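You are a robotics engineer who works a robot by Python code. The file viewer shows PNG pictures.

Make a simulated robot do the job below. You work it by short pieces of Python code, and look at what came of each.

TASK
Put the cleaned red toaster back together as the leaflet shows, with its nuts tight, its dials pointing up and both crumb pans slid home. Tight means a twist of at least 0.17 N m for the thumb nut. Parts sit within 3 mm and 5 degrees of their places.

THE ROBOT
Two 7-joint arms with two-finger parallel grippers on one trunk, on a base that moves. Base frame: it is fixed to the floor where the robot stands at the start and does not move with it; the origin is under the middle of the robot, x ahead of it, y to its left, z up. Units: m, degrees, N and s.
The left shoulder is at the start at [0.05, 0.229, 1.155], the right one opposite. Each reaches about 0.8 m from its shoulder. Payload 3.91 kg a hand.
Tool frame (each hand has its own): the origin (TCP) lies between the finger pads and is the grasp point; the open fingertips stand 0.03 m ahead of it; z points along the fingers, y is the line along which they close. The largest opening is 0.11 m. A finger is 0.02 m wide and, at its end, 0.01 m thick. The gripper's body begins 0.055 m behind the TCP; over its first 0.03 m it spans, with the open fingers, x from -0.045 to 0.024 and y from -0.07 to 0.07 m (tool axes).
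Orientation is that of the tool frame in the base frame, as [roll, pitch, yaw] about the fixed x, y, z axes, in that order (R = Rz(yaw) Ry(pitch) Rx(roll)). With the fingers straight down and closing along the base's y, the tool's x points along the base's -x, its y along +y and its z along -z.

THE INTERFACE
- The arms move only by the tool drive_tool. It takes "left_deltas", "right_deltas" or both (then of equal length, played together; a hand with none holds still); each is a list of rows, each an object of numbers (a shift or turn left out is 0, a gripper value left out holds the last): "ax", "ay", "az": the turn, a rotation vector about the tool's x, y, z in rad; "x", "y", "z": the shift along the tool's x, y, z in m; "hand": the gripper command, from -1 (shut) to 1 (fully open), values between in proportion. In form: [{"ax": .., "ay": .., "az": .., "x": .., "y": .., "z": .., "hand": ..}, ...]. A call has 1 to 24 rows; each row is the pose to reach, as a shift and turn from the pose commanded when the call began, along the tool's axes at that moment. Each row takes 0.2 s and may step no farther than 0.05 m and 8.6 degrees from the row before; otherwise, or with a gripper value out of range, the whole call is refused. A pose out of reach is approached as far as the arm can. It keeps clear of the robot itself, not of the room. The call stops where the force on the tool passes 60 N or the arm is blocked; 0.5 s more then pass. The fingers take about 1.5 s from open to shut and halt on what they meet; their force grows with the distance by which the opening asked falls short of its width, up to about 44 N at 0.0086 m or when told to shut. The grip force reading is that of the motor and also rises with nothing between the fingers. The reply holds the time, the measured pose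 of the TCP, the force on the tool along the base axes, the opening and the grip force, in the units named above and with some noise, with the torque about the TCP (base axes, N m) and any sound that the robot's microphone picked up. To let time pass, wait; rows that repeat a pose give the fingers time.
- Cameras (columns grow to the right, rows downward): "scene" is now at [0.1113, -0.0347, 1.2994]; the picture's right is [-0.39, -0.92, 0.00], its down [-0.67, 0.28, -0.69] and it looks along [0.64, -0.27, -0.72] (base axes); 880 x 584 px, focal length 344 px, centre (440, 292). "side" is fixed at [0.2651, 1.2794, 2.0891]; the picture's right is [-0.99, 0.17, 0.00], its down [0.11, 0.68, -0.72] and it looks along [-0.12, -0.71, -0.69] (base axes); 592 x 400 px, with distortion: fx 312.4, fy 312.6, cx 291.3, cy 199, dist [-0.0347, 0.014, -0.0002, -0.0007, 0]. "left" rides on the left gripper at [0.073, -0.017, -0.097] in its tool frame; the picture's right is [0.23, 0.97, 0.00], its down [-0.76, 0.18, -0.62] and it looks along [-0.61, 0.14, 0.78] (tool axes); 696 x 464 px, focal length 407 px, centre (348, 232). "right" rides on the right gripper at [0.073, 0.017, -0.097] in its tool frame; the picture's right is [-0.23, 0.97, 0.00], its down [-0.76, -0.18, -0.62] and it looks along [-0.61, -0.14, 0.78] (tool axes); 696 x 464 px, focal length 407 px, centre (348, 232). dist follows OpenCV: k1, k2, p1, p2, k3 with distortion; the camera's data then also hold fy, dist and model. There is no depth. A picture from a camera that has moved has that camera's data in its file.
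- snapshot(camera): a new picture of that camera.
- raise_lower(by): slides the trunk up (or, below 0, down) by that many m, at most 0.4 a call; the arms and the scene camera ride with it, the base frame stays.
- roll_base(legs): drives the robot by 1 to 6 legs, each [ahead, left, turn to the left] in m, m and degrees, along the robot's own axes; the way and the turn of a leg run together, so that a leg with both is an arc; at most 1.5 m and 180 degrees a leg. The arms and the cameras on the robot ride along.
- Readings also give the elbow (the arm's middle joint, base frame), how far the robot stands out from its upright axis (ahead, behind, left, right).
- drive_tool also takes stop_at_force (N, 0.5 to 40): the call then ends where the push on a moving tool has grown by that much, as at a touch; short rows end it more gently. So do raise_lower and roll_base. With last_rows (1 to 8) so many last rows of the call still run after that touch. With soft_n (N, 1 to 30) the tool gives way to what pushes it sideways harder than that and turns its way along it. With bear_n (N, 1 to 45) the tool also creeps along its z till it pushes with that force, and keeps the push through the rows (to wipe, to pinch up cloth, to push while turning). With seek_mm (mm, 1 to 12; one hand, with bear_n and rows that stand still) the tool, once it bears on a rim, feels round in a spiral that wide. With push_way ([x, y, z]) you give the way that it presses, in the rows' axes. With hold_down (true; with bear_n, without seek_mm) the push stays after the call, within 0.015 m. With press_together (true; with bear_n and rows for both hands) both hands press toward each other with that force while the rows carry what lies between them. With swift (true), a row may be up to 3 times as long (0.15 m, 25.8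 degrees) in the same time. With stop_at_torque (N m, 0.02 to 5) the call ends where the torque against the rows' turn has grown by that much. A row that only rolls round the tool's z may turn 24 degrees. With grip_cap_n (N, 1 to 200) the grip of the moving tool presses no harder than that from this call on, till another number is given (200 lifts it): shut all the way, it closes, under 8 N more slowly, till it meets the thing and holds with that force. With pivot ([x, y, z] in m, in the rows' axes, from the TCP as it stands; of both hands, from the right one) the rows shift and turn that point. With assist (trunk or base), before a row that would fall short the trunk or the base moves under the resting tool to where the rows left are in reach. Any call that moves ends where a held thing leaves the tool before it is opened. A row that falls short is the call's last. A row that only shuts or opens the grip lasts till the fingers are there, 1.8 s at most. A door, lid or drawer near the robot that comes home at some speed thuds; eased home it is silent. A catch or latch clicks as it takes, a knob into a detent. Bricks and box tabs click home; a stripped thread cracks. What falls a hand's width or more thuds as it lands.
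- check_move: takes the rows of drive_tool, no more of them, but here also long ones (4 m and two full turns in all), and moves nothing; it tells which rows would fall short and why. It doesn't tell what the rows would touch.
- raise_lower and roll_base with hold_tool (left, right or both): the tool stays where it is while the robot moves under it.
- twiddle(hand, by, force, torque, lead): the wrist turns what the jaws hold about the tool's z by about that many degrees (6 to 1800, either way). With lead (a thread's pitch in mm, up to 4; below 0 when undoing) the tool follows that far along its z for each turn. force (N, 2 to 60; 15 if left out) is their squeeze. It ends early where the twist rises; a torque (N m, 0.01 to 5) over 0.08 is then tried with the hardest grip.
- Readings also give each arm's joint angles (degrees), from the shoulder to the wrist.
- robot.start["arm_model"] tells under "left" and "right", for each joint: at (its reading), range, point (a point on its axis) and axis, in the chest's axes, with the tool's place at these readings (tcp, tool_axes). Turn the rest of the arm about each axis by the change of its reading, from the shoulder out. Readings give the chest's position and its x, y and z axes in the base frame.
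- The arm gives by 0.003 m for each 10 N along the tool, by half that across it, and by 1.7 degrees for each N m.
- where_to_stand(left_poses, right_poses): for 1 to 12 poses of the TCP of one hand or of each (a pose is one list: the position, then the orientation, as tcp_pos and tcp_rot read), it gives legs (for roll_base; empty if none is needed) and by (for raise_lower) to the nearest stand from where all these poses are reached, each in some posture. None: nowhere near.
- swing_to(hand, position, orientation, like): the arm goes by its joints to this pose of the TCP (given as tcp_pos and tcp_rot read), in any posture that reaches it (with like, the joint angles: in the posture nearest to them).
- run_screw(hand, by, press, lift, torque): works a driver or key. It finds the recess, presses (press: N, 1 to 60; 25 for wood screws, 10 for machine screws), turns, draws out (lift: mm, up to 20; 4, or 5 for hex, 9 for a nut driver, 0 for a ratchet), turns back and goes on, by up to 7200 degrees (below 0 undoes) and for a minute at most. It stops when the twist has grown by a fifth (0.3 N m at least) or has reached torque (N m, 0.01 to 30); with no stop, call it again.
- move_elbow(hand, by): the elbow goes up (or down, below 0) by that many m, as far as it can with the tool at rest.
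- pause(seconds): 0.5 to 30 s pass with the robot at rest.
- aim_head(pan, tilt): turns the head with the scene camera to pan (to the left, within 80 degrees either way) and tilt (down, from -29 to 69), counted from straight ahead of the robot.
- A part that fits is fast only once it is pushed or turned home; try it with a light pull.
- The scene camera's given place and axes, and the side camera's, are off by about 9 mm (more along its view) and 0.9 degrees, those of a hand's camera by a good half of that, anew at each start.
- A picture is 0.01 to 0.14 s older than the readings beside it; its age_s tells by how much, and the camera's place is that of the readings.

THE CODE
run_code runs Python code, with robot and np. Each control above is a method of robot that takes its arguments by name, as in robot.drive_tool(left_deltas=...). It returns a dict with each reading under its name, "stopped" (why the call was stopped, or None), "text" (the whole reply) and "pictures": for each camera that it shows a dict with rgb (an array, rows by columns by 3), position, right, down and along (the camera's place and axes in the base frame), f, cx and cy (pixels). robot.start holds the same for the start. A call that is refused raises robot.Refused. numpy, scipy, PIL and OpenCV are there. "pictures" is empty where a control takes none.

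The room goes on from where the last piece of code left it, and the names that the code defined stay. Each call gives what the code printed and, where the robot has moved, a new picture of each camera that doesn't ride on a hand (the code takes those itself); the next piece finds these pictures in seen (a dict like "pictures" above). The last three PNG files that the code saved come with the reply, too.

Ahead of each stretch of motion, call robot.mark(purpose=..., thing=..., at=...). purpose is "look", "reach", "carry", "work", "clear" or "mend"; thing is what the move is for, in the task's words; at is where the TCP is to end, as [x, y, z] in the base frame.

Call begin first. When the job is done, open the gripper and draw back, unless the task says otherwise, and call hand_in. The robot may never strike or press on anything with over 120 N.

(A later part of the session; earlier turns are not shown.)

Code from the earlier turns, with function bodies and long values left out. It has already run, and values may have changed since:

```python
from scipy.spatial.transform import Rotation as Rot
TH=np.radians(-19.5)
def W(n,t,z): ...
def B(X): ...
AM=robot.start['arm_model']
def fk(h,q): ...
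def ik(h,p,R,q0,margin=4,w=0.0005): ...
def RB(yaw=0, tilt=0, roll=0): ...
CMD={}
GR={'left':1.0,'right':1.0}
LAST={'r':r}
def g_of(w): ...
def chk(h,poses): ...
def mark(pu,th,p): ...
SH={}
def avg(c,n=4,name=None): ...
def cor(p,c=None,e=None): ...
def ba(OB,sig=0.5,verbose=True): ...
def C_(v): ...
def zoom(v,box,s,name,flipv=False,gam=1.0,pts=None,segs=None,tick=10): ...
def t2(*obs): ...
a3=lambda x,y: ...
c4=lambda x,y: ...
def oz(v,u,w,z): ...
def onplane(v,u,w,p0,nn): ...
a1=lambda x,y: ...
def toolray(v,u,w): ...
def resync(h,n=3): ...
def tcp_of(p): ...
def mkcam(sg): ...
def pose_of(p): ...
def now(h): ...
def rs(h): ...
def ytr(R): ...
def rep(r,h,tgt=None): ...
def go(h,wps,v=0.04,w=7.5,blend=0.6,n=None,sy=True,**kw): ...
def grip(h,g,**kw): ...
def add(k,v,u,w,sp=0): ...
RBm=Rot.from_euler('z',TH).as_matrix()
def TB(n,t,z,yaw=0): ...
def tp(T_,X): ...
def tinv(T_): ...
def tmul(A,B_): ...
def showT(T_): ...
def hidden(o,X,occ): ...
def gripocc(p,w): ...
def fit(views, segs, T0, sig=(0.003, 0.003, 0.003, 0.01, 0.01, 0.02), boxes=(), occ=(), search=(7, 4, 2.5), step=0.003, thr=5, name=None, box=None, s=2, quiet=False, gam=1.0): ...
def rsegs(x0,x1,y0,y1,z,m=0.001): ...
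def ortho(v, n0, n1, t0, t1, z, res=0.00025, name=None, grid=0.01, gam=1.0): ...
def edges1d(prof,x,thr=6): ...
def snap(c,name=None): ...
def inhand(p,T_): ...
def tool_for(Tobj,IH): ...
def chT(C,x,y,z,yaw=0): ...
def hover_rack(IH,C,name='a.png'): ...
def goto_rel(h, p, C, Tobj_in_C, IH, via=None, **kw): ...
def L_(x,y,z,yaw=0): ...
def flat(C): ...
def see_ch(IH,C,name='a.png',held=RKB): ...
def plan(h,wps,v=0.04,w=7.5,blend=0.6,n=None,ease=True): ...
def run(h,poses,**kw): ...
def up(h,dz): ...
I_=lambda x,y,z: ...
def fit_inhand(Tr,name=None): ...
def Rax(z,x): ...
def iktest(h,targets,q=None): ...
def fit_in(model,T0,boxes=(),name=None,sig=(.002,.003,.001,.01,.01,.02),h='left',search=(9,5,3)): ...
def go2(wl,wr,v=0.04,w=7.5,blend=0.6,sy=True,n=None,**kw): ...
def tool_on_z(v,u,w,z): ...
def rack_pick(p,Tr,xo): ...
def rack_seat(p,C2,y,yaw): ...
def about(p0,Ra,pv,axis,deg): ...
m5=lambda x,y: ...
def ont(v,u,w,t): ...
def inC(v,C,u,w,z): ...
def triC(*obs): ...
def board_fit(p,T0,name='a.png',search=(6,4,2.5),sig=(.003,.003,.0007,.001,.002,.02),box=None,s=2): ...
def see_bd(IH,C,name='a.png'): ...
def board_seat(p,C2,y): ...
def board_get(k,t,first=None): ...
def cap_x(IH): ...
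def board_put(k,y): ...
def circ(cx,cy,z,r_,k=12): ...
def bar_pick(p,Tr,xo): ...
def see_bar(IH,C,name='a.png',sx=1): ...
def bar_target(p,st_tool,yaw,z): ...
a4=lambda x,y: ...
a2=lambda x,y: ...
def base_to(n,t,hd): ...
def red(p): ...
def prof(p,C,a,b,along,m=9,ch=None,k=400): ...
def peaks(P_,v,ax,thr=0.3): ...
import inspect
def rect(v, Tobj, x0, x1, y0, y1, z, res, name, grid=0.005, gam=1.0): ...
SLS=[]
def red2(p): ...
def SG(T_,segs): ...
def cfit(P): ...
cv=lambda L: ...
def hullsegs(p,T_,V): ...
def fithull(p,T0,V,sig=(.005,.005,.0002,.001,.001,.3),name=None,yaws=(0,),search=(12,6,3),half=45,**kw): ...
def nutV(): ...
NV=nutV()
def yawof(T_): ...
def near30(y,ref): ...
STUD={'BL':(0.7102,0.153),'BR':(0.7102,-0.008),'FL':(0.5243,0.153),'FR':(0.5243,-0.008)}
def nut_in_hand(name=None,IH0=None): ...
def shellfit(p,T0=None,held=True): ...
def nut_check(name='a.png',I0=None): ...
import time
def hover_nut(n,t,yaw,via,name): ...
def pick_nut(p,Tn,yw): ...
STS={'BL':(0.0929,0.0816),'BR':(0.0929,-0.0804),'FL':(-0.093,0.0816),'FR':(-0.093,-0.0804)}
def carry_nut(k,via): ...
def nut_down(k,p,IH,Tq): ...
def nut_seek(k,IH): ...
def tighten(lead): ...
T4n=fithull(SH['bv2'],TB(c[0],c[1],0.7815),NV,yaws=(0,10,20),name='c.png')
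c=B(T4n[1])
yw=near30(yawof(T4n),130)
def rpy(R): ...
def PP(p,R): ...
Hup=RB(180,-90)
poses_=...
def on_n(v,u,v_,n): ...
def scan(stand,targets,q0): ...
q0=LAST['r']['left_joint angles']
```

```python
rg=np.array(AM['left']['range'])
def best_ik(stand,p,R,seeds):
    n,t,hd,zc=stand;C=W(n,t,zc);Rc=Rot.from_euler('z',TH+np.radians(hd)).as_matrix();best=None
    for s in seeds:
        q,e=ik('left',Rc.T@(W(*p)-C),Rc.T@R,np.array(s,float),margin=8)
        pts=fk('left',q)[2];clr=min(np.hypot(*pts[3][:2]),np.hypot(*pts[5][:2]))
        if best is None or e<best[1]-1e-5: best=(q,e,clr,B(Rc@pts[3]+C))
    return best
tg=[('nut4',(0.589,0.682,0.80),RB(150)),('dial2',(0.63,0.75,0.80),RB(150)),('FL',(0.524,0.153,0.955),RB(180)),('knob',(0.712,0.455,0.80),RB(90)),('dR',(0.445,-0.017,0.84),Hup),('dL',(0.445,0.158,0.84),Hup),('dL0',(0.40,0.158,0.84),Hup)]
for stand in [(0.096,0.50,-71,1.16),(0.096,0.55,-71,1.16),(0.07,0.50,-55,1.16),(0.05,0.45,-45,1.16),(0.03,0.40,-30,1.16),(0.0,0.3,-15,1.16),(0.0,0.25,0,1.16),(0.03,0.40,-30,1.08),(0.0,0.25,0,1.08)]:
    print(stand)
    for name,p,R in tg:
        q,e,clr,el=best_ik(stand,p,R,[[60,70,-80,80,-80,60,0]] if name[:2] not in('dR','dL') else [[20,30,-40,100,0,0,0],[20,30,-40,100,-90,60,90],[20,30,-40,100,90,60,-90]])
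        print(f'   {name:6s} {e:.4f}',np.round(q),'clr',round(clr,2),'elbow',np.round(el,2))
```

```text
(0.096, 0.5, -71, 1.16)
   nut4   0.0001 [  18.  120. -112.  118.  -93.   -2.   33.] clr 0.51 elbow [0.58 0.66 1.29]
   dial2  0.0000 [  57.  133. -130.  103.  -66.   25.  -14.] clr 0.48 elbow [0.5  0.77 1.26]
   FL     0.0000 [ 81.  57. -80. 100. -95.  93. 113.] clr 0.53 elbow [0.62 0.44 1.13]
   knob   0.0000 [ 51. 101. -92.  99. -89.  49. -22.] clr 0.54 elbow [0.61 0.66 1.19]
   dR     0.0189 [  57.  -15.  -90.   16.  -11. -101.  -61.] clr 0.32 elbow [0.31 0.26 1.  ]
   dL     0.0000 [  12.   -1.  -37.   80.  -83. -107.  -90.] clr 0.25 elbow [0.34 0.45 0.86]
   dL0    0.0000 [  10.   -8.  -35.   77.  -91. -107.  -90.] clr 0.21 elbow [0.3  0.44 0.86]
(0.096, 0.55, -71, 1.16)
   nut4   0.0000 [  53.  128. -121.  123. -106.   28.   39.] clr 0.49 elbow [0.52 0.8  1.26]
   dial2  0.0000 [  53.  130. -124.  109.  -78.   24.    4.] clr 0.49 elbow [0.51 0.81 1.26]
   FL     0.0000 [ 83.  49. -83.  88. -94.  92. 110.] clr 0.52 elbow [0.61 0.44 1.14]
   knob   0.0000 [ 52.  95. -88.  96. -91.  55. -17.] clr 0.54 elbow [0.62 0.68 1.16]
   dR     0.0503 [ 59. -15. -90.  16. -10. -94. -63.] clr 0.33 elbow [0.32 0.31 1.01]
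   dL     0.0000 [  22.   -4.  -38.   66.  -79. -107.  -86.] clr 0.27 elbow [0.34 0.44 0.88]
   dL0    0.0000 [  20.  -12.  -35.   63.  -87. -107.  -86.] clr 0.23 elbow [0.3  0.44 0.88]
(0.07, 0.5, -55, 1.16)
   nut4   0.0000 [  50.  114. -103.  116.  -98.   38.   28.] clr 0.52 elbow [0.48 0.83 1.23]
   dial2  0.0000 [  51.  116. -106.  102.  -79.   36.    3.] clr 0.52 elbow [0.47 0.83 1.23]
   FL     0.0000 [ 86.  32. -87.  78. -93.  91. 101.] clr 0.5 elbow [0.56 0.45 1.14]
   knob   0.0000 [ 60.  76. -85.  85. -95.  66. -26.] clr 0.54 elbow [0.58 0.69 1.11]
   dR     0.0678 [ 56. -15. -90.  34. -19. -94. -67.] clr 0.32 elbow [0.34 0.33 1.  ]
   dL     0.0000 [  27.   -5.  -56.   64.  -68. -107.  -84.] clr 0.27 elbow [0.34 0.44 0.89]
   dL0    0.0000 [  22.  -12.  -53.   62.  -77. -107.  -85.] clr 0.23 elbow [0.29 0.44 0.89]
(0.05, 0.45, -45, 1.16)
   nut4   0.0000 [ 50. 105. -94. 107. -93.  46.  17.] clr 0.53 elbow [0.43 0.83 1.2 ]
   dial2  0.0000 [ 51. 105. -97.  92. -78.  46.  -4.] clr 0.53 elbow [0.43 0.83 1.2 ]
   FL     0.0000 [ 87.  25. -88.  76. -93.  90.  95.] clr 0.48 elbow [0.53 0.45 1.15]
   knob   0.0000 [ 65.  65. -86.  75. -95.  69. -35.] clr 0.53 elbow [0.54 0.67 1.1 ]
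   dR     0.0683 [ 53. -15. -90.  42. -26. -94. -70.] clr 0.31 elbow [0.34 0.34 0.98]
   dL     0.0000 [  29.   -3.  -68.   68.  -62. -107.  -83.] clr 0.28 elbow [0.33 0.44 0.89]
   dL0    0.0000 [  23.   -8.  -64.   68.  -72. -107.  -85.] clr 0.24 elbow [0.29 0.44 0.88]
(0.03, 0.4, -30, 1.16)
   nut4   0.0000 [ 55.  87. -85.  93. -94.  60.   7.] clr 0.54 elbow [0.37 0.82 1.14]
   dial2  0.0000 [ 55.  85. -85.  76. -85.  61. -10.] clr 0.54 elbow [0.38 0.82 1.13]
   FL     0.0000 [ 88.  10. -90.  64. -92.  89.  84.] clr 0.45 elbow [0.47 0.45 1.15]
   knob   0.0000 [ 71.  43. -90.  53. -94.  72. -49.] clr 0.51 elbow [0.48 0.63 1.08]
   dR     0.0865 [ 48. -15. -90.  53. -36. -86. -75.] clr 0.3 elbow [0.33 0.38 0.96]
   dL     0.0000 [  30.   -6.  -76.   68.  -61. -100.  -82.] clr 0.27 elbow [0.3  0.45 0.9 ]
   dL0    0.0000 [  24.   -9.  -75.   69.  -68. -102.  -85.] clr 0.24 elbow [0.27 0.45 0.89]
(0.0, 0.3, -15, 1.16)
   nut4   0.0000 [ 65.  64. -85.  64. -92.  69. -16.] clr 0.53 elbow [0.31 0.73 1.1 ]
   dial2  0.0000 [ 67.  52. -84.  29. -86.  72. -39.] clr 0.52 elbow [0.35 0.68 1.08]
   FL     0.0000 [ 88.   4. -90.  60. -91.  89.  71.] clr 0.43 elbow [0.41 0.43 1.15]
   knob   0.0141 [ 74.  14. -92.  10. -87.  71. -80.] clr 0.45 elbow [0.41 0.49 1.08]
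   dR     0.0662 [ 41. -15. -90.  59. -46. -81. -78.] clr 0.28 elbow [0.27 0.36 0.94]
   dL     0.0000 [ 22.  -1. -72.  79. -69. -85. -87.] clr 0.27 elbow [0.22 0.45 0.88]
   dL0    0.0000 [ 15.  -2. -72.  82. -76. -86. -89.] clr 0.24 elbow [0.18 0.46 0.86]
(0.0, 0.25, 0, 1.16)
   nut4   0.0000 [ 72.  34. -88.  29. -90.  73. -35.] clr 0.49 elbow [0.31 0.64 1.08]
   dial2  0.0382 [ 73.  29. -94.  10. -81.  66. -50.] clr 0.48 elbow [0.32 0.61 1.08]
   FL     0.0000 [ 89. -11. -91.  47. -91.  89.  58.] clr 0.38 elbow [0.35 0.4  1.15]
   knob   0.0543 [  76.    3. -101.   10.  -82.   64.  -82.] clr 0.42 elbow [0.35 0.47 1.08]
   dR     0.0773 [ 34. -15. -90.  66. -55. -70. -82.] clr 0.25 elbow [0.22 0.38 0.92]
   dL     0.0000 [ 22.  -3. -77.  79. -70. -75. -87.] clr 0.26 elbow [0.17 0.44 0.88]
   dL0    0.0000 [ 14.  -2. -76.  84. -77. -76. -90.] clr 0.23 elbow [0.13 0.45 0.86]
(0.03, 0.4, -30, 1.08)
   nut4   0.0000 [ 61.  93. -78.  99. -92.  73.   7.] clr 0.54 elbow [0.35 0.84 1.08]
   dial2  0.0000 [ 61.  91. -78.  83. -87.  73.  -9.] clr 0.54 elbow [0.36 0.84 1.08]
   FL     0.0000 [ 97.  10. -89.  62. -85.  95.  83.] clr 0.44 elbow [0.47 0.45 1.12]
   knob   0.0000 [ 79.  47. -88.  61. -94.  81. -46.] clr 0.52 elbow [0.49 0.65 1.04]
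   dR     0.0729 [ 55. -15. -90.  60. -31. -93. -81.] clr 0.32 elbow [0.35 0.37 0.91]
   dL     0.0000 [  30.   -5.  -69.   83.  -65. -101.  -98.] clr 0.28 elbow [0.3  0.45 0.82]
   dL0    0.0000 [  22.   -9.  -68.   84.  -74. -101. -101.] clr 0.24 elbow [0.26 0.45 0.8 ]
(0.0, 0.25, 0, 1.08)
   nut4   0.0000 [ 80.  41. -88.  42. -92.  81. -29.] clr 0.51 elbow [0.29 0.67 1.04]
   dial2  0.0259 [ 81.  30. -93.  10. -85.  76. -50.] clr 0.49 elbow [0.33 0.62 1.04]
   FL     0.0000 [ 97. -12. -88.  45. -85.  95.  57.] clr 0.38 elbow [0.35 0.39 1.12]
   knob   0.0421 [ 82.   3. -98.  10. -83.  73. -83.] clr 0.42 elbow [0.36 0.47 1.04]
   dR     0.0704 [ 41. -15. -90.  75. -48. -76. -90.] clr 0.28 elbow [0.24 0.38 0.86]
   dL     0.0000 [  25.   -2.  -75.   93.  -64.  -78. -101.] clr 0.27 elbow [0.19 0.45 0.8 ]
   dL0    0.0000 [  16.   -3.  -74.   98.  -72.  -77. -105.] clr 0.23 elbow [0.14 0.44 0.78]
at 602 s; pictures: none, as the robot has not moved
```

```python
def margin(q): return float(np.min(np.minimum(q-rg[:,0],rg[:,1]-q)))
def evalstand(stand,tg):
    res=[]
    for name,p,R,seed in tg:
        n,t,hd,zc=stand;C=W(n,t,zc);Rc=Rot.from_euler('z',TH+np.radians(hd)).as_matrix()
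        q,e=ik('left',Rc.T@(W(*p)-C),Rc.T@R,np.array(seed,float),margin=14)
        pts=fk('left',q)[2];clr=min(np.hypot(*pts[3][:2]),np.hypot(*pts[5][:2]),np.hypot(*((pts[3]+pts[5])/2)[:2]))
        res.append((name,e,q,clr,B(Rc@pts[3]+C)))
    return res
sv=[60,70,-80,80,-80,60,0];sh_=[25,0,-60,75,-70,-90,-85]
tM=[('nut4',(0.589,0.682,0.80),RB(150),sv),('dial2',(0.63,0.75,0.80),RB(150),sv),('FL',(0.524,0.153,0.955),RB(180),sv),('dL',(0.455,0.158,0.84),Hup,sh_),('dL0',(0.41,0.158,0.84),Hup,sh_)]
tP=[('dial1',(0.596,0.325,0.80),RB(90),sv),('knob',(0.712,0.455,0.80),RB(180),sv),('dR',(0.455,-0.017,0.84),Hup,sh_),('dR0',(0.41,-0.017,0.84),Hup,sh_),('lL',(0.455,0.097,0.884),Hup,sh_),('lL0',(0.41,0.097,0.884),Hup,sh_)]
import itertools
t0=time.time()
for nm,tg,grid in [('M',tM,itertools.product([-0.05,0.0,0.05],[0.3,0.38,0.46],[-15,-30,-45,-60])),('P',tP,itertools.product([-0.1,-0.05,0.0,0.05],[0.05,0.13,0.21,0.29],[-15,-30,-45,-60]))]:
    out=[]
    for n,t,hd in grid:
        res=evalstand((n,t,hd,1.16),tg);out.append((max(r[1] for r in res),min(r[3] for r in res),(n,t,hd),res))
    out.sort(key=lambda o:(round(o[0],3),-o[1]))
    print(nm)
    for o in out[:8]: print('  ',round(o[0],4),round(o[1],2),o[2],[(r[0],round(r[1],3)) for r in o[3] if r[1]>0.001])
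    for r in out[0][3]: print('     ',r[0],np.round(r[2]),round(r[3],2),np.round(r[4],2))
print(time.time()-t0)
```

```text
M
   0.0 0.32 (-0.05, 0.46, -60) []
   0.0 0.3 (-0.05, 0.38, -60) []
   0.0 0.29 (-0.05, 0.38, -45) []
   0.0 0.29 (-0.05, 0.3, -45) []
   0.0 0.28 (-0.05, 0.46, -45) []
   0.0 0.27 (0.0, 0.46, -60) []
   0.0 0.27 (-0.05, 0.38, -30) []
   0.0 0.26 (0.0, 0.46, -45) []
      nut4 [  55.  111. -108.   86.  -68.   42.   -7.] 0.53 [0.39 0.75 1.21]
      dial2 [  66.  107. -119.   66.  -55.   48.  -27.] 0.53 [0.4  0.74 1.18]
      FL [ 85.  48. -84.  72. -94.  91.  84.] 0.52 [0.47 0.45 1.14]
      dL [ 22.  15. -44.  78. -64. -97. -85.] 0.34 [0.29 0.45 0.88]
      dL0 [  20.   11.  -45.   80.  -68. -101.  -87.] 0.32 [0.27 0.45 0.88]
P
   0.0 0.3 (-0.05, 0.29, -60) []
   0.0 0.29 (-0.05, 0.21, -45) []
   0.0 0.29 (-0.05, 0.21, -60) []
   0.0 0.28 (-0.05, 0.29, -45) []
   0.0 0.25 (0.0, 0.29, -60) []
   0.0 0.25 (0.0, 0.29, -45) []
   0.0 0.25 (0.0, 0.21, -45) []
   0.0 0.25 (0.0, 0.21, -60) []
      dial1 [ 53.  94. -88.  91. -88.  55. -34.] 0.54 [0.44 0.52 1.16]
      knob [ 48.  88. -90.  48. -60.  59.  12.] 0.54 [0.45 0.49 1.14]
      dR [ 23.  14. -44.  77. -64. -97. -85.] 0.34 [0.29 0.28 0.89]
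      dR0 [  21.   10.  -46.   79.  -68. -101.  -86.] 0.32 [0.27 0.28 0.88]
      lL [   5.   29.  -38.  108.  -65. -101.  -93.] 0.34 [0.31 0.39 0.88]
      lL0 [   1.   21.  -37.  109.  -74. -101.  -97.] 0.3 [0.27 0.39 0.87]
103.9285159111023
at 602 s; pictures: none, as the robot has not moved
```

```python
def stand_now():
    x,y,h=LAST['r']['robot x, y, heading'];b=B(np.array([x,y,0]));return b[0],b[1],h-np.degrees(TH)
def pre_pose(p,R,stand):
    # pose to take now, so that after driving to stand the tool is at p,R
    n0,t0,h0=stand_now();n1,t1,h1=stand;Q=Rot.from_euler('z',h0-h1,degrees=True).as_matrix()
    return W(n0,t0,0)+Q@(p-W(n1,t1,0)),Q@R
SM=(-0.04,0.44,-55)
c=B(T4n[1]);yw=near30(yawof(T4n),150);print(yw)
pp,Rp=pre_pose(W(c[0],c[1],0.90),RB(yw),SM);print(B(pp),ytr(Rp))
rs('left');p0,Ra=CMD['left'];GR['left']=g_of(LAST['r']['left_grip_width'])
wps=[(p0+[0,0,0.03],None,None),(W(0.55,0.08,1.0),RB(-30),None),(W(0.66,0.33,0.985),RB(55),None),(pp,Rp,g_of(0.036))]
poses=plan('left',wps,v=0.035);cc=chk('left',poses);print(len(poses))
if 'every row' in cc['text']:
    mark('reach','thumb nut',W(c[0],c[1],0.80))
    r=run('left',poses)
    r=base_to(*SM)
    r=go('left',[(W(c[0],c[1],0.838),RB(yw))],v=0.025)
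    p=avg('left',3,'n4');zoom('n4',(0,0,696,464),2,'a.png',tick=20,gam=0.8)
    Tn=fithull(p,TB(c[0],c[1],0.7815),NV,name='b.png',yaws=(0,5,10,15,20,25),search=(16,8,4))
```

```text
147.20808765305472
[0.7677 0.4653 0.9   ] [131.41  -0.     0.  ]
check: left hand would fall short: row 22 (row 22: joint 7 at its end (1 is at the shoulder); short by 0.021 m and 190.0 degrees; another posture of the arm reaches the last pose; with assist the robot looks for a place from which the rows are in reach)
29
at 602 s; pictures: scene, side
```

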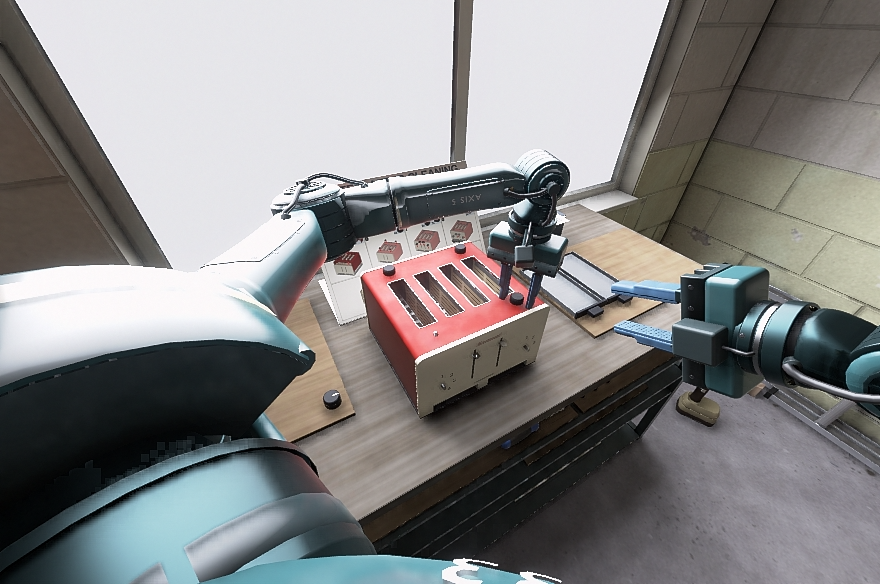

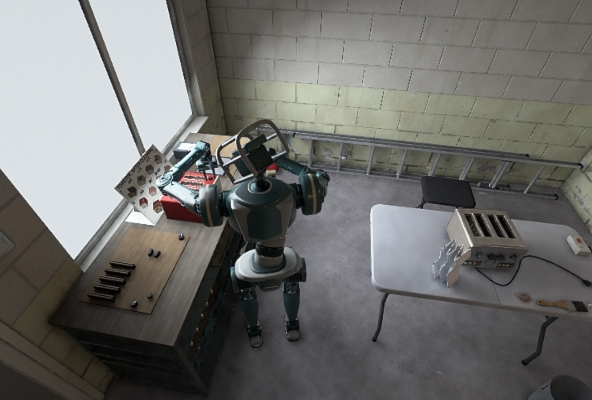

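```python
yw=near30(yawof(T4n),117)
pp,Rp=pre_pose(W(c[0],c[1],0.90),RB(yw),SM);print(B(pp),ytr(Rp))
rs('left');p0,Ra=CMD['left']
wps=[(p0+[0,0,0.03],None,None),(W(0.55,0.08,1.0),RB(-35),None),(W(0.66,0.33,0.985),RB(45),None),(pp,Rp,g_of(0.036))]
poses=plan('left',wps,v=0.035);cc=chk('left',poses);print(len(poses))
if 'every row' in cc['text']:
    mark('reach','thumb nut',W(c[0],c[1],0.80))
    r=run('left',poses)
    r=base_to(*SM)
    r=go('left',[(W(c[0],c[1],0.838),RB(yw))],v=0.025)
    p=avg('left',3,'n4');zoom('n4',(0,0,696,464),2,'a.png',tick=20,gam=0.8)
    Tn=fithull(p,TB(c[0],c[1],0.7815),NV,name='b.png',yaws=(0,5,10,15,20,25),search=(16,8,4))
```

```text
[0.7677 0.4653 0.9   ] [101.41  -0.     0.  ]
check: every row is in reach
25
left at [0.7669 0.467  0.8976] yaw,tilt,roll [101.59   0.09  -0.11] F [-0.4 -1.4 -0.3] M [0.02 0.01 0.01] w 0.0371 gf 0.1 q [ 68 119 -95  94 -80  65 -35] t 608.0 err [-0.8  1.7 -2.4]
leg [-0.095 -0.105 15.8  ]
base [-0.0409  0.4398  0.    ] -55.7
left at [0.588  0.6737 0.898 ] yaw,tilt,roll [116.75   0.08  -0.04] F [0.5 0.3 0.1] M [ 0.01  0.   -0.01] w 0.0371 gf 0.1 q [ 68 120 -95  94 -80  65 -35] t 609.9 
right at [0.2877 0.1055 1.0587] yaw,tilt,roll [104.55   0.2  -63.51] F [-0.6  0.3  0. ] M [-0.01 -0.01  0.01] w 0.0401 gf 0.0 q [  58   22  -57  110 -117   53   93] t 609.9 
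left at [0.5899 0.6819 0.8379] yaw,tilt,roll [117.27   0.09   0.08] F [-0.1  0.4  0.4] M [ 0.    0.   -0.03] w 0.0371 gf 0.2 q [  67  114 -105   89  -78   55  -36] t 611.8 err [ 0.5 -0.  -0.1]
hull [0.5914 0.682  0.7819] rx,ry,yaw [-0.  -0.  -1.5] 0.66
at 612 s; pictures: scene, side, a.png, b.png
```

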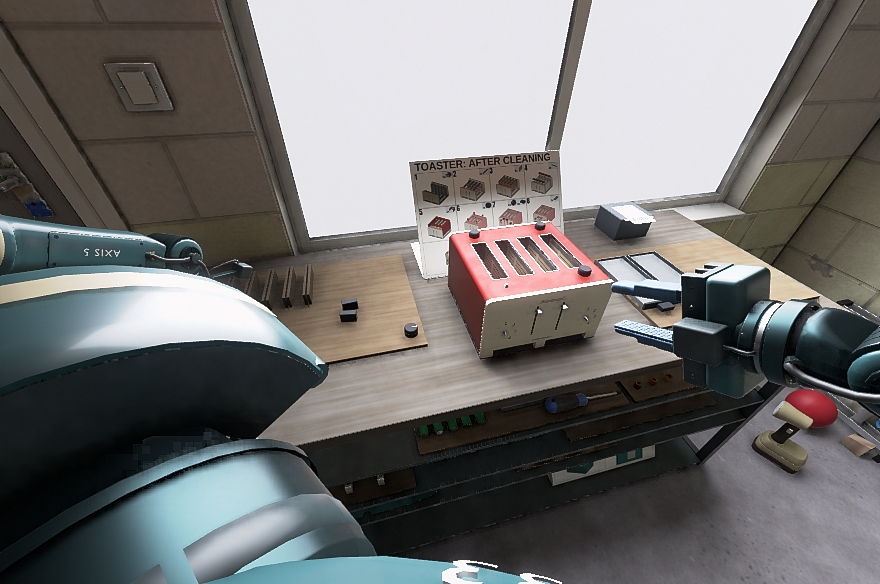

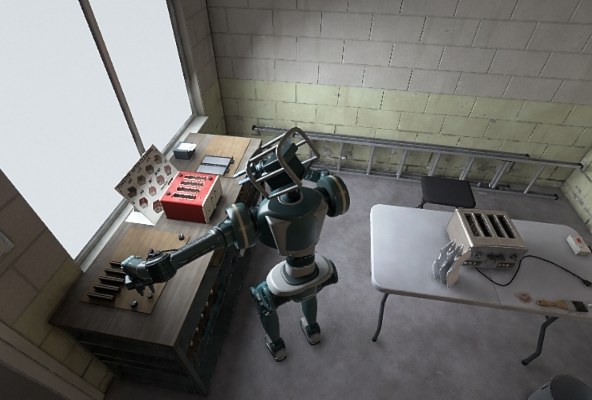

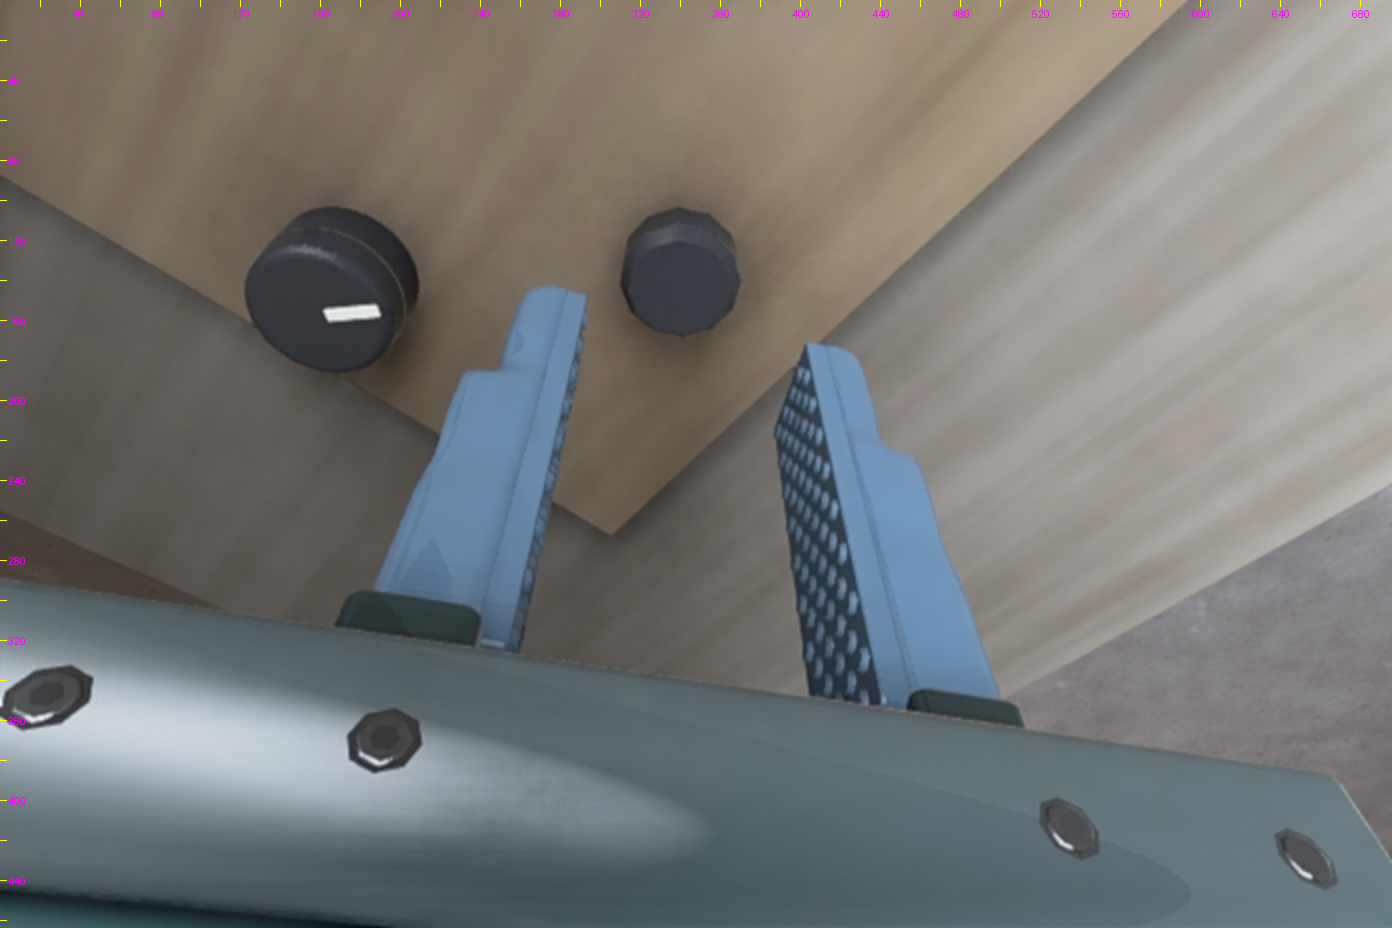

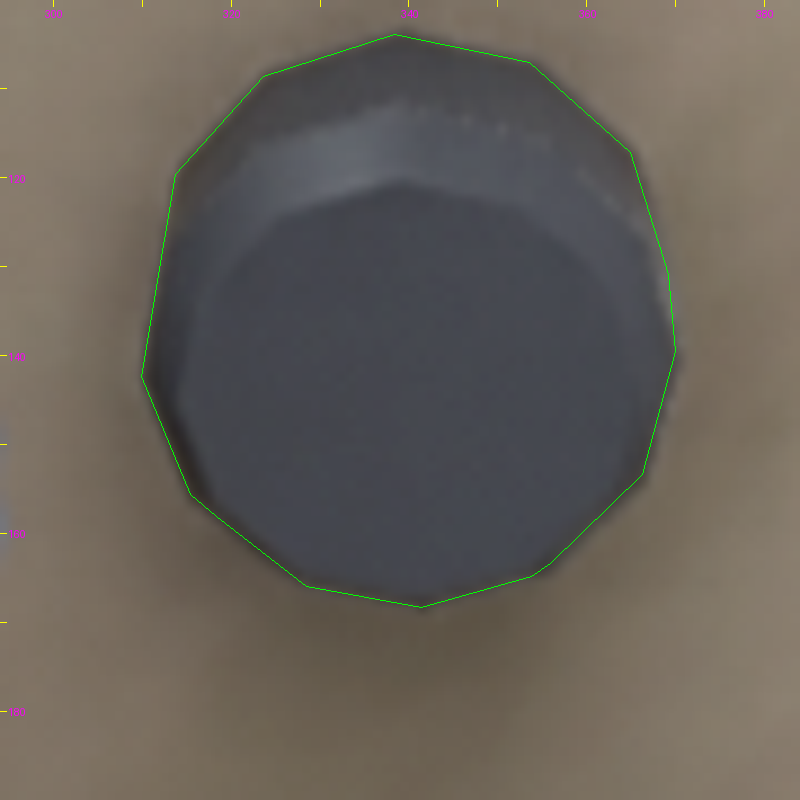

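```python
d2=oz('n4',158,154,0.790);print('dial2',d2,np.hypot(*(d2[:2]-B(Tn[1])[:2])))
assert np.hypot(*(d2[:2]-B(Tn[1])[:2]))>0.056
STS['FL']=(-0.0948,0.0816)
def carry_nut(k,via):
    rs('left');p0,Ra=CMD['left'];n,t=STUD[k]
    mark('carry','thumb nut',W(n,t,0.956))
    wps=[(p0+[0,0,0.045],None)]+via+[(W(n,t,0.970),RB(180))]
    poses=plan('left',wps,v=0.035);c=chk('left',poses)
    if 'every row' not in c['text']: return None
    r=run('left',poses)
    p,IH=nut_in_hand(None,I_(-0.0018,0.0009,0.020));SH['st']=p;Tq=shellfit(p)
    Tn_=tmul((p['R'],p['tcp']),IH);print('nut top in shell frame',tmul(tinv(Tq),Tn_)[1])
    zoom(p,(0,0,696,464),2,'a.png',segs=SG(Tq,SLS)+SG(Tn_,hullsegs(p,Tn_,NV)),tick=20)
    return p,IH,Tq
ok=pick_nut(SH['n4'],Tn,near30(yawof(Tn),117))
if ok: p,IH,Tq=carry_nut('FL',[(W(0.56,0.42,0.965),RB(150)),(W(0.527,0.18,0.992),RB(180))])
```

```text
dial2 [0.6455 0.728  0.79  ] 0.07105219553195954
left at [0.5924 0.6815 0.801 ] yaw,tilt,roll [118.23   0.03   0.05] F [ 0.2 -0.9 -0.4] M [-0.02  0.02 -0.01] w 0.0371 gf 0.1 q [  68  110 -111   86  -77   49  -36] t 614.0 err [-0.6  0.7  0.7]
hull [0.5917 0.683  0.7823] rx,ry,yaw [-0.   -0.   -2.52] 0.48
offset [ 0.0002 -0.001   0.0186]
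left at [0.5927 0.6801 0.8009] yaw,tilt,roll [118.28  -0.23  -0.26] F [-0.3  0.5  0.2] M [-0.02 -0.01  0.02] w 0.0242 gf 20.3 q [  68  110 -111   86  -77   49  -36] t 615.3 
check: every row is in reach
left at [0.5285 0.1523 0.9728] yaw,tilt,roll [-179.96   -0.03    0.06] F [0.5 0.5 0. ] M [-0.02  0.02  0.01] w 0.0242 gf 20.0 q [  80   44  -73   74 -100   98   84] t 619.6 err [ 4.2 -0.7  2.8]
hull [0.5247 0.1513 0.953 ] rx,ry,yaw [  0.06   0.03 178.52] 1.36
nut in hand [-0.0038  0.001   0.0198]
fit [0.6182 0.0698 0.9218] rx,ry,yaw [0.   0.26 0.04] n 195 med px 0.28 sd [0.09 0.11 0.19]
nut top in shell frame [-0.0936  0.0816  0.0307]
at 620 s; pictures: scene, side, a.png
```

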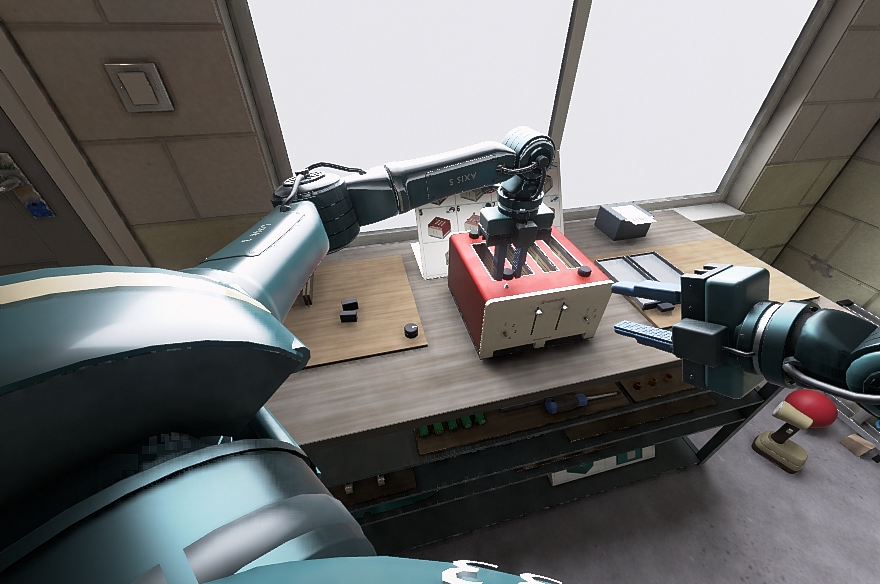

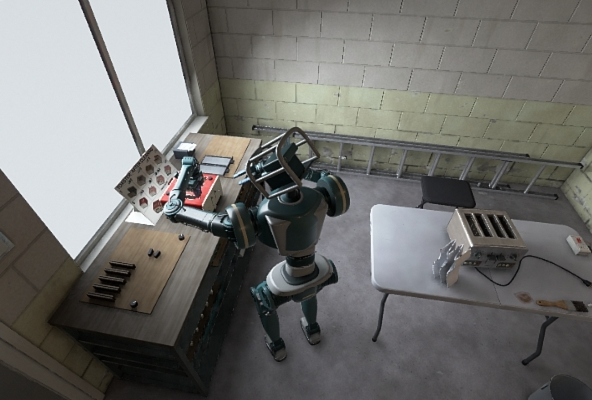

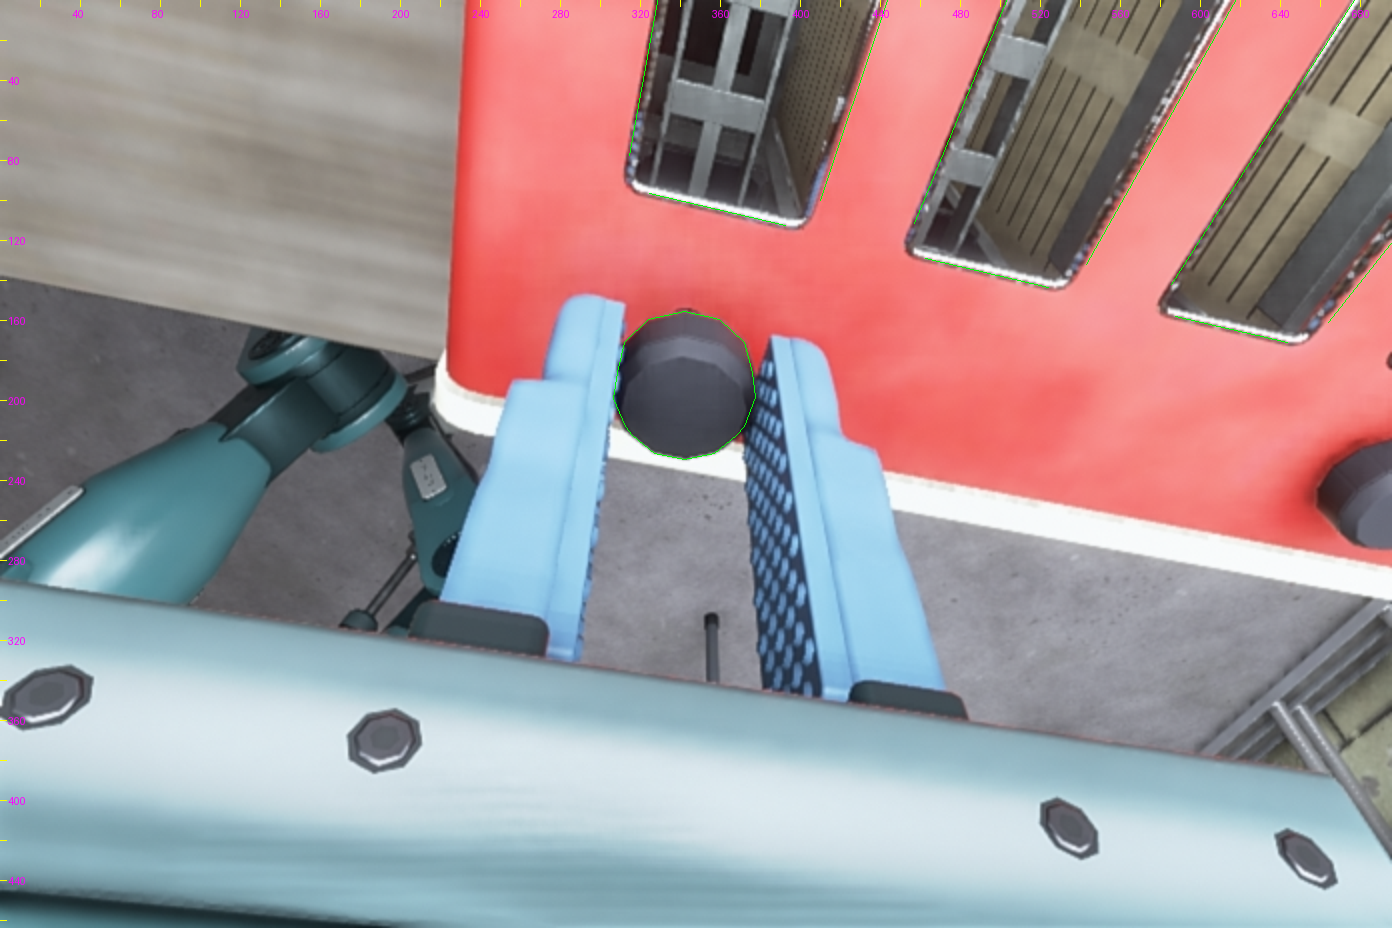

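```python
d=nut_down('FL',SH['st'],IH,Tq)
```

```text
left at [0.5259 0.1542 0.9604] yaw,tilt,roll [179.98   0.36  -0.05] F [-0.5 -0.5 -0.1] M [-0.02  0.02  0.  ] w 0.0242 gf 19.8 q [  78   44  -73   75 -100   96   84] t 621.1 err [-0.1  2.5  2.9]
  > stopped in row 4 (left hand): the force on the tool changed by as much as was asked; the commanded pose now lies on the row's line, as far along as the tool got
hull [0.5221 0.1533 0.9411] rx,ry,yaw [ -0.04  -0.35 178.58] 1.1
nut in hand [-0.0036  0.0009  0.0194]
fit [0.6184 0.0701 0.9207] rx,ry,yaw [-0.09  0.21  0.16] n 173 med px 0.22 sd [0.08 0.1  0.17]
nut top in shell frame [-0.0961  0.0834  0.0202] aim -0.096 0.081
at 621 s; pictures: scene, side, a.png
```

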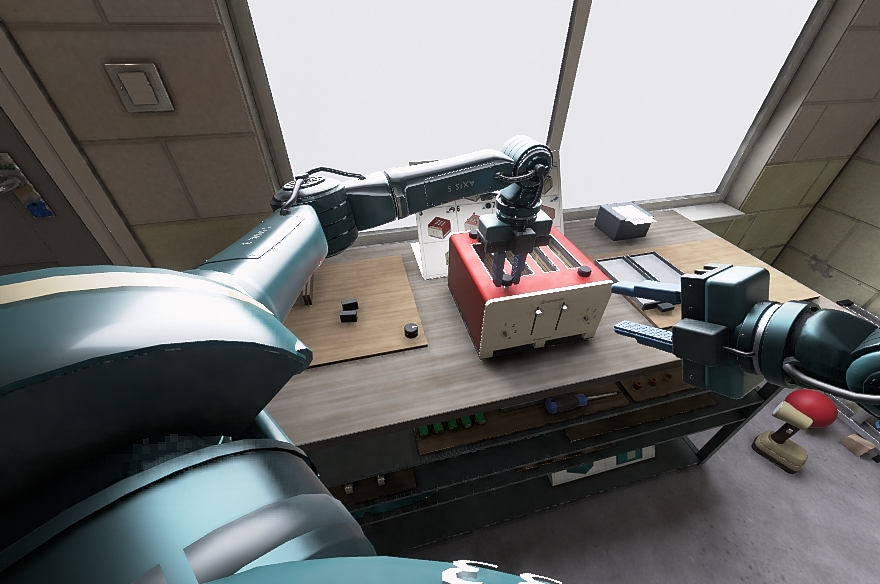

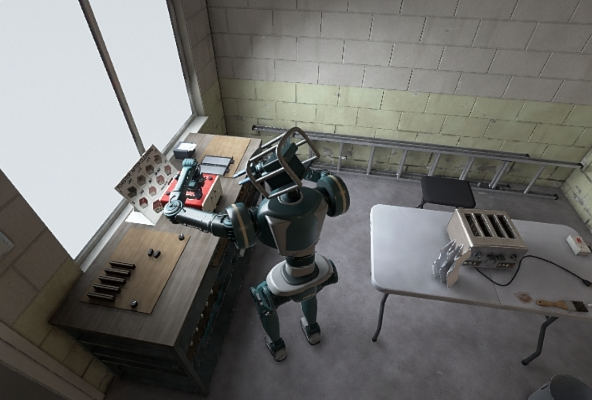

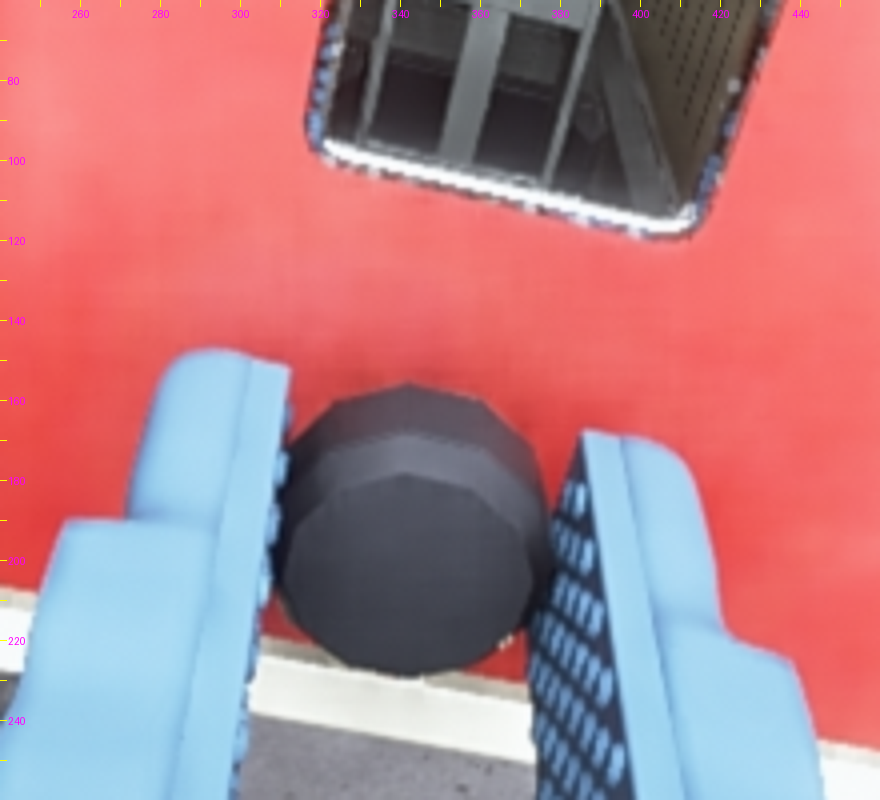

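```python
mark('work','thumb nut',W(*STUD['FL'],0.953))
r=robot.drive_tool(left_deltas=[dict(),dict()],bear_n=6,seek_mm=3,grip_cap_n=25);LAST['r']=r;rep(r,'left')
p,IH2=nut_in_hand(None,IH);Tq=shellfit(p);d=tmul(tinv(Tq),tmul((p['R'],p['tcp']),IH2))[1];print('nut top in shell frame',d)
zoom(p,(240,60,460,260),4,'a.png')
```

```text
left at [0.5236 0.1525 0.9572] yaw,tilt,roll [-179.87    0.42   -0.09] F [-2.4  1.5  2. ] M [-0.04  0.03 -0.02] w 0.0241 gf 25.8 q [  78   44  -73   74 -100   96   84] t 627.8 
  > the left tool went since the first touch: [0.0, -0.0002, -0.0003]
  > stopped in row 2 (left hand): it sank and bears again, or is held from two sides; the commanded pose is now the measured one
hull [0.5198 0.1515 0.9383] rx,ry,yaw [ -0.08  -0.42 179.  ] 0.79
nut in hand [-0.0036  0.001   0.019 ]
fit [0.6166 0.0698 0.9214] rx,ry,yaw [-0.08  0.14  0.1 ] n 165 med px 0.21 sd [0.08 0.1  0.17]
nut top in shell frame [-0.0967  0.0818  0.0167]
at 628 s; pictures: scene, side, a.png
```

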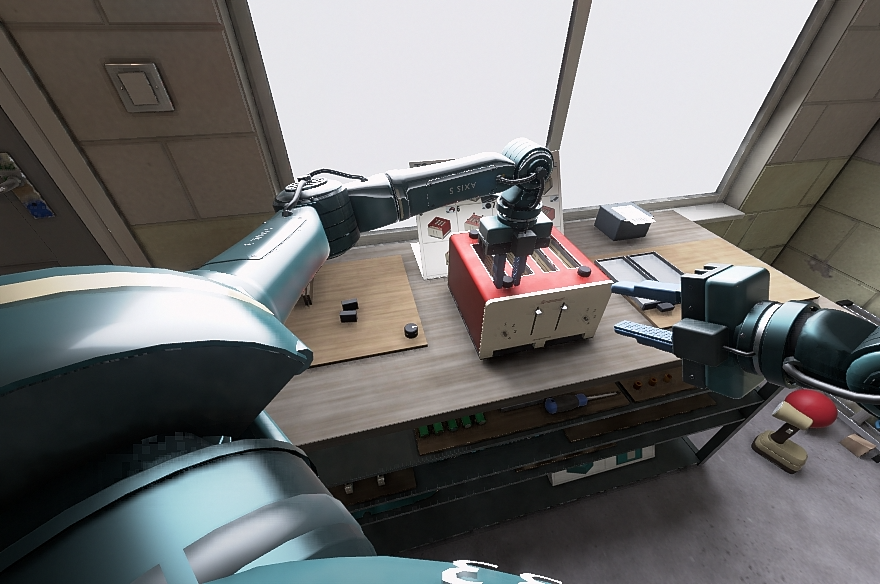

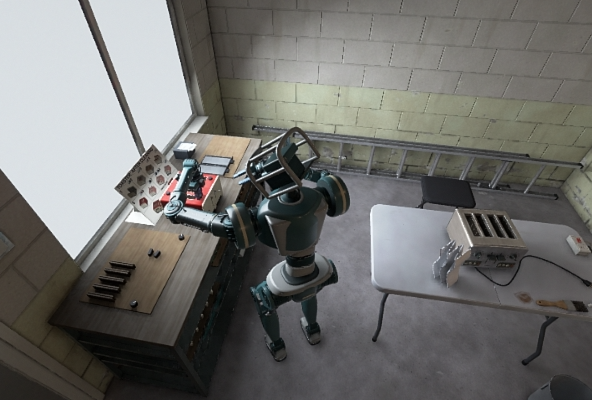

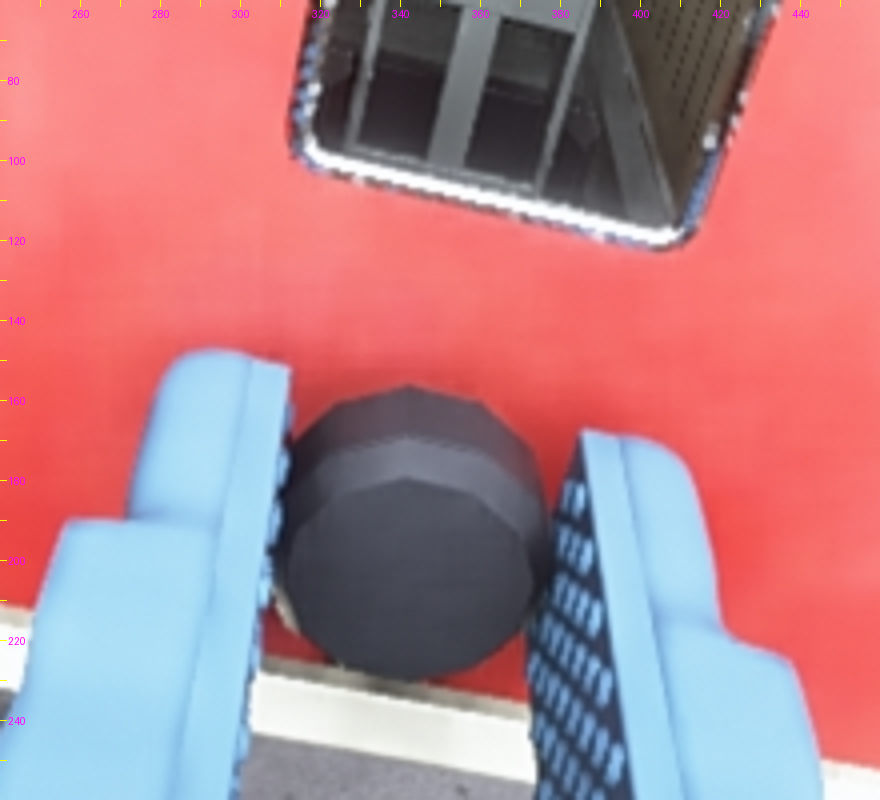

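```python
p,T_=tighten(1.0)
```

```text
left at [0.5238 0.1531 0.9521] yaw,tilt,roll [-49.93  -0.41   0.27] F [ 0.4 -0.1 -0.4] M [ 0.03 -0.02 -0.01] w 0.0382 gf 0.2 q [  79   44  -76   74  -99   95 -145] t 687.4 
  > fingers rolled: 1130.0
  > strokes: 7
fit [0.6186 0.0714 0.9207] rx,ry,yaw [ 0.05 -0.   -0.04] n 71 med px 0.13 sd [0.14 0.23 0.37]
hull [0.5263 0.1517 0.9349] rx,ry,yaw [  0.27   0.4  -48.3 ] 1.21
in hand [-0.0027  0.001   0.0171] in shell [-0.0924  0.0803  0.0141]
left at [0.5237 0.1526 0.9525] yaw,tilt,roll [-16.17  -0.71   0.74] F [0.9 0.1 0.2] M [ 0.03 -0.01  0.02] w 0.0387 gf 0.1 q [  78   44  -74   74 -100   96 -112] t 721.0 
  > fingers rolled: 320.0
  > strokes: 4
  > stopped: the twist at the wrist rose to the torque asked for
fit [0.6181 0.0712 0.9213] rx,ry,yaw [-0.02 -0.03 -0.02] n 109 med px 0.23 sd [0.17 0.14 0.28]
hull [0.5262 0.1531 0.9345] rx,ry,yaw [  0.66   0.79 -22.57] 1.05
in hand [-0.0025  0.0009  0.0181] in shell [-0.092   0.0818  0.0133]
at 721 s; pictures: scene, side, a.png
```

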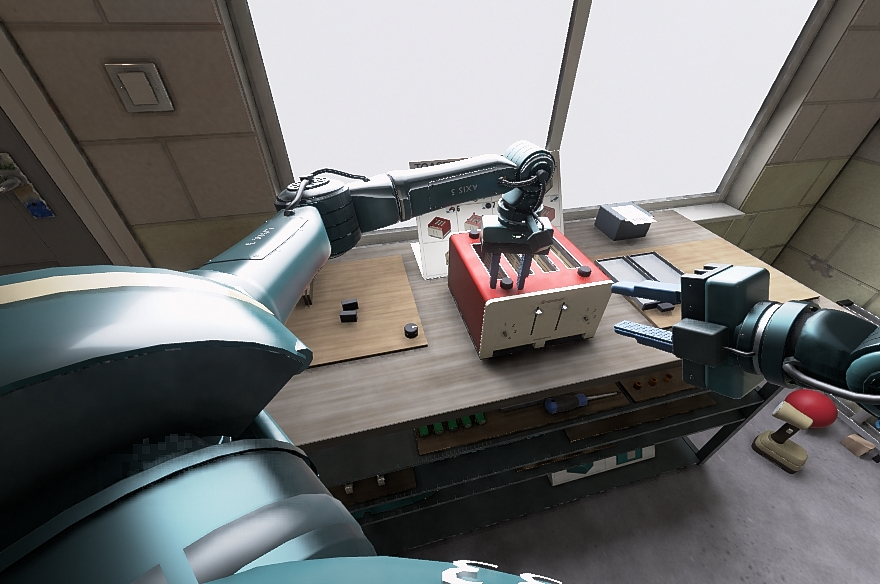

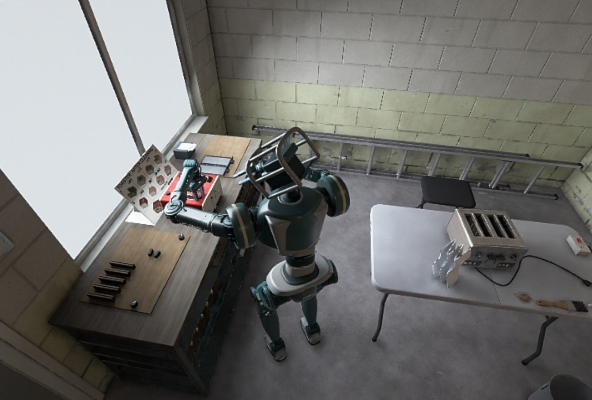

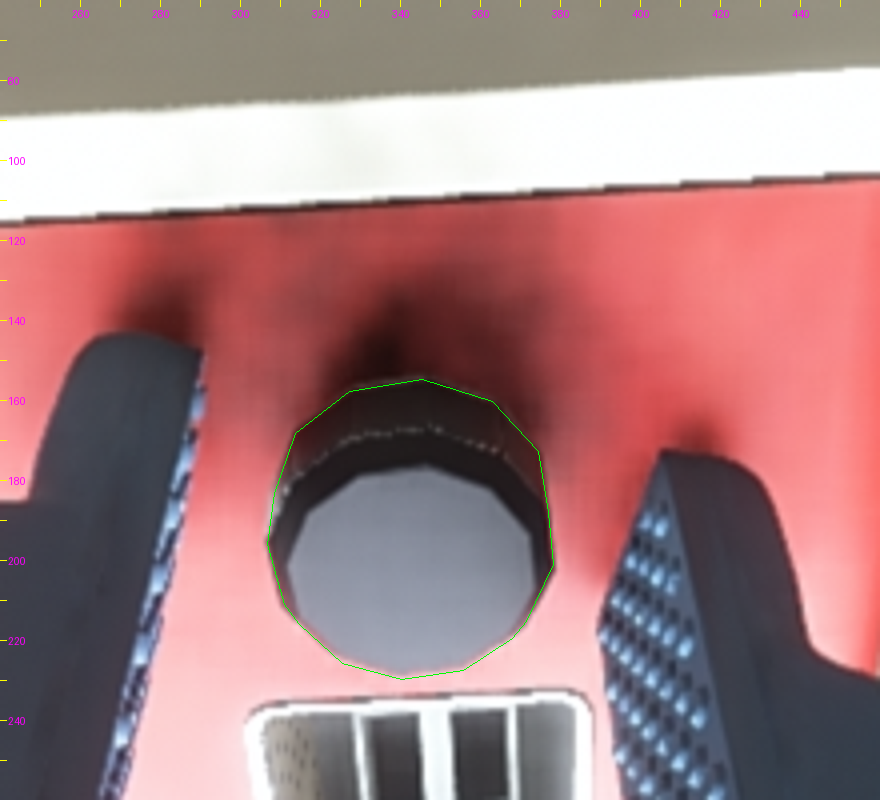

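```python
p=avg('left',4,'fp1');zoom('fp1',(0,0,696,300),2,'a.png',tick=20,gam=0.8)
zoom('n4',(110,90,220,200),9,'b.png',gam=0.55)
pr=avg('right',8,'r11');zoom('r11',(0,0,696,464),2,'c.png',gam=0.8,tick=20)
```

```text
at 721 s; pictures: a.png, b.png, c.png
```

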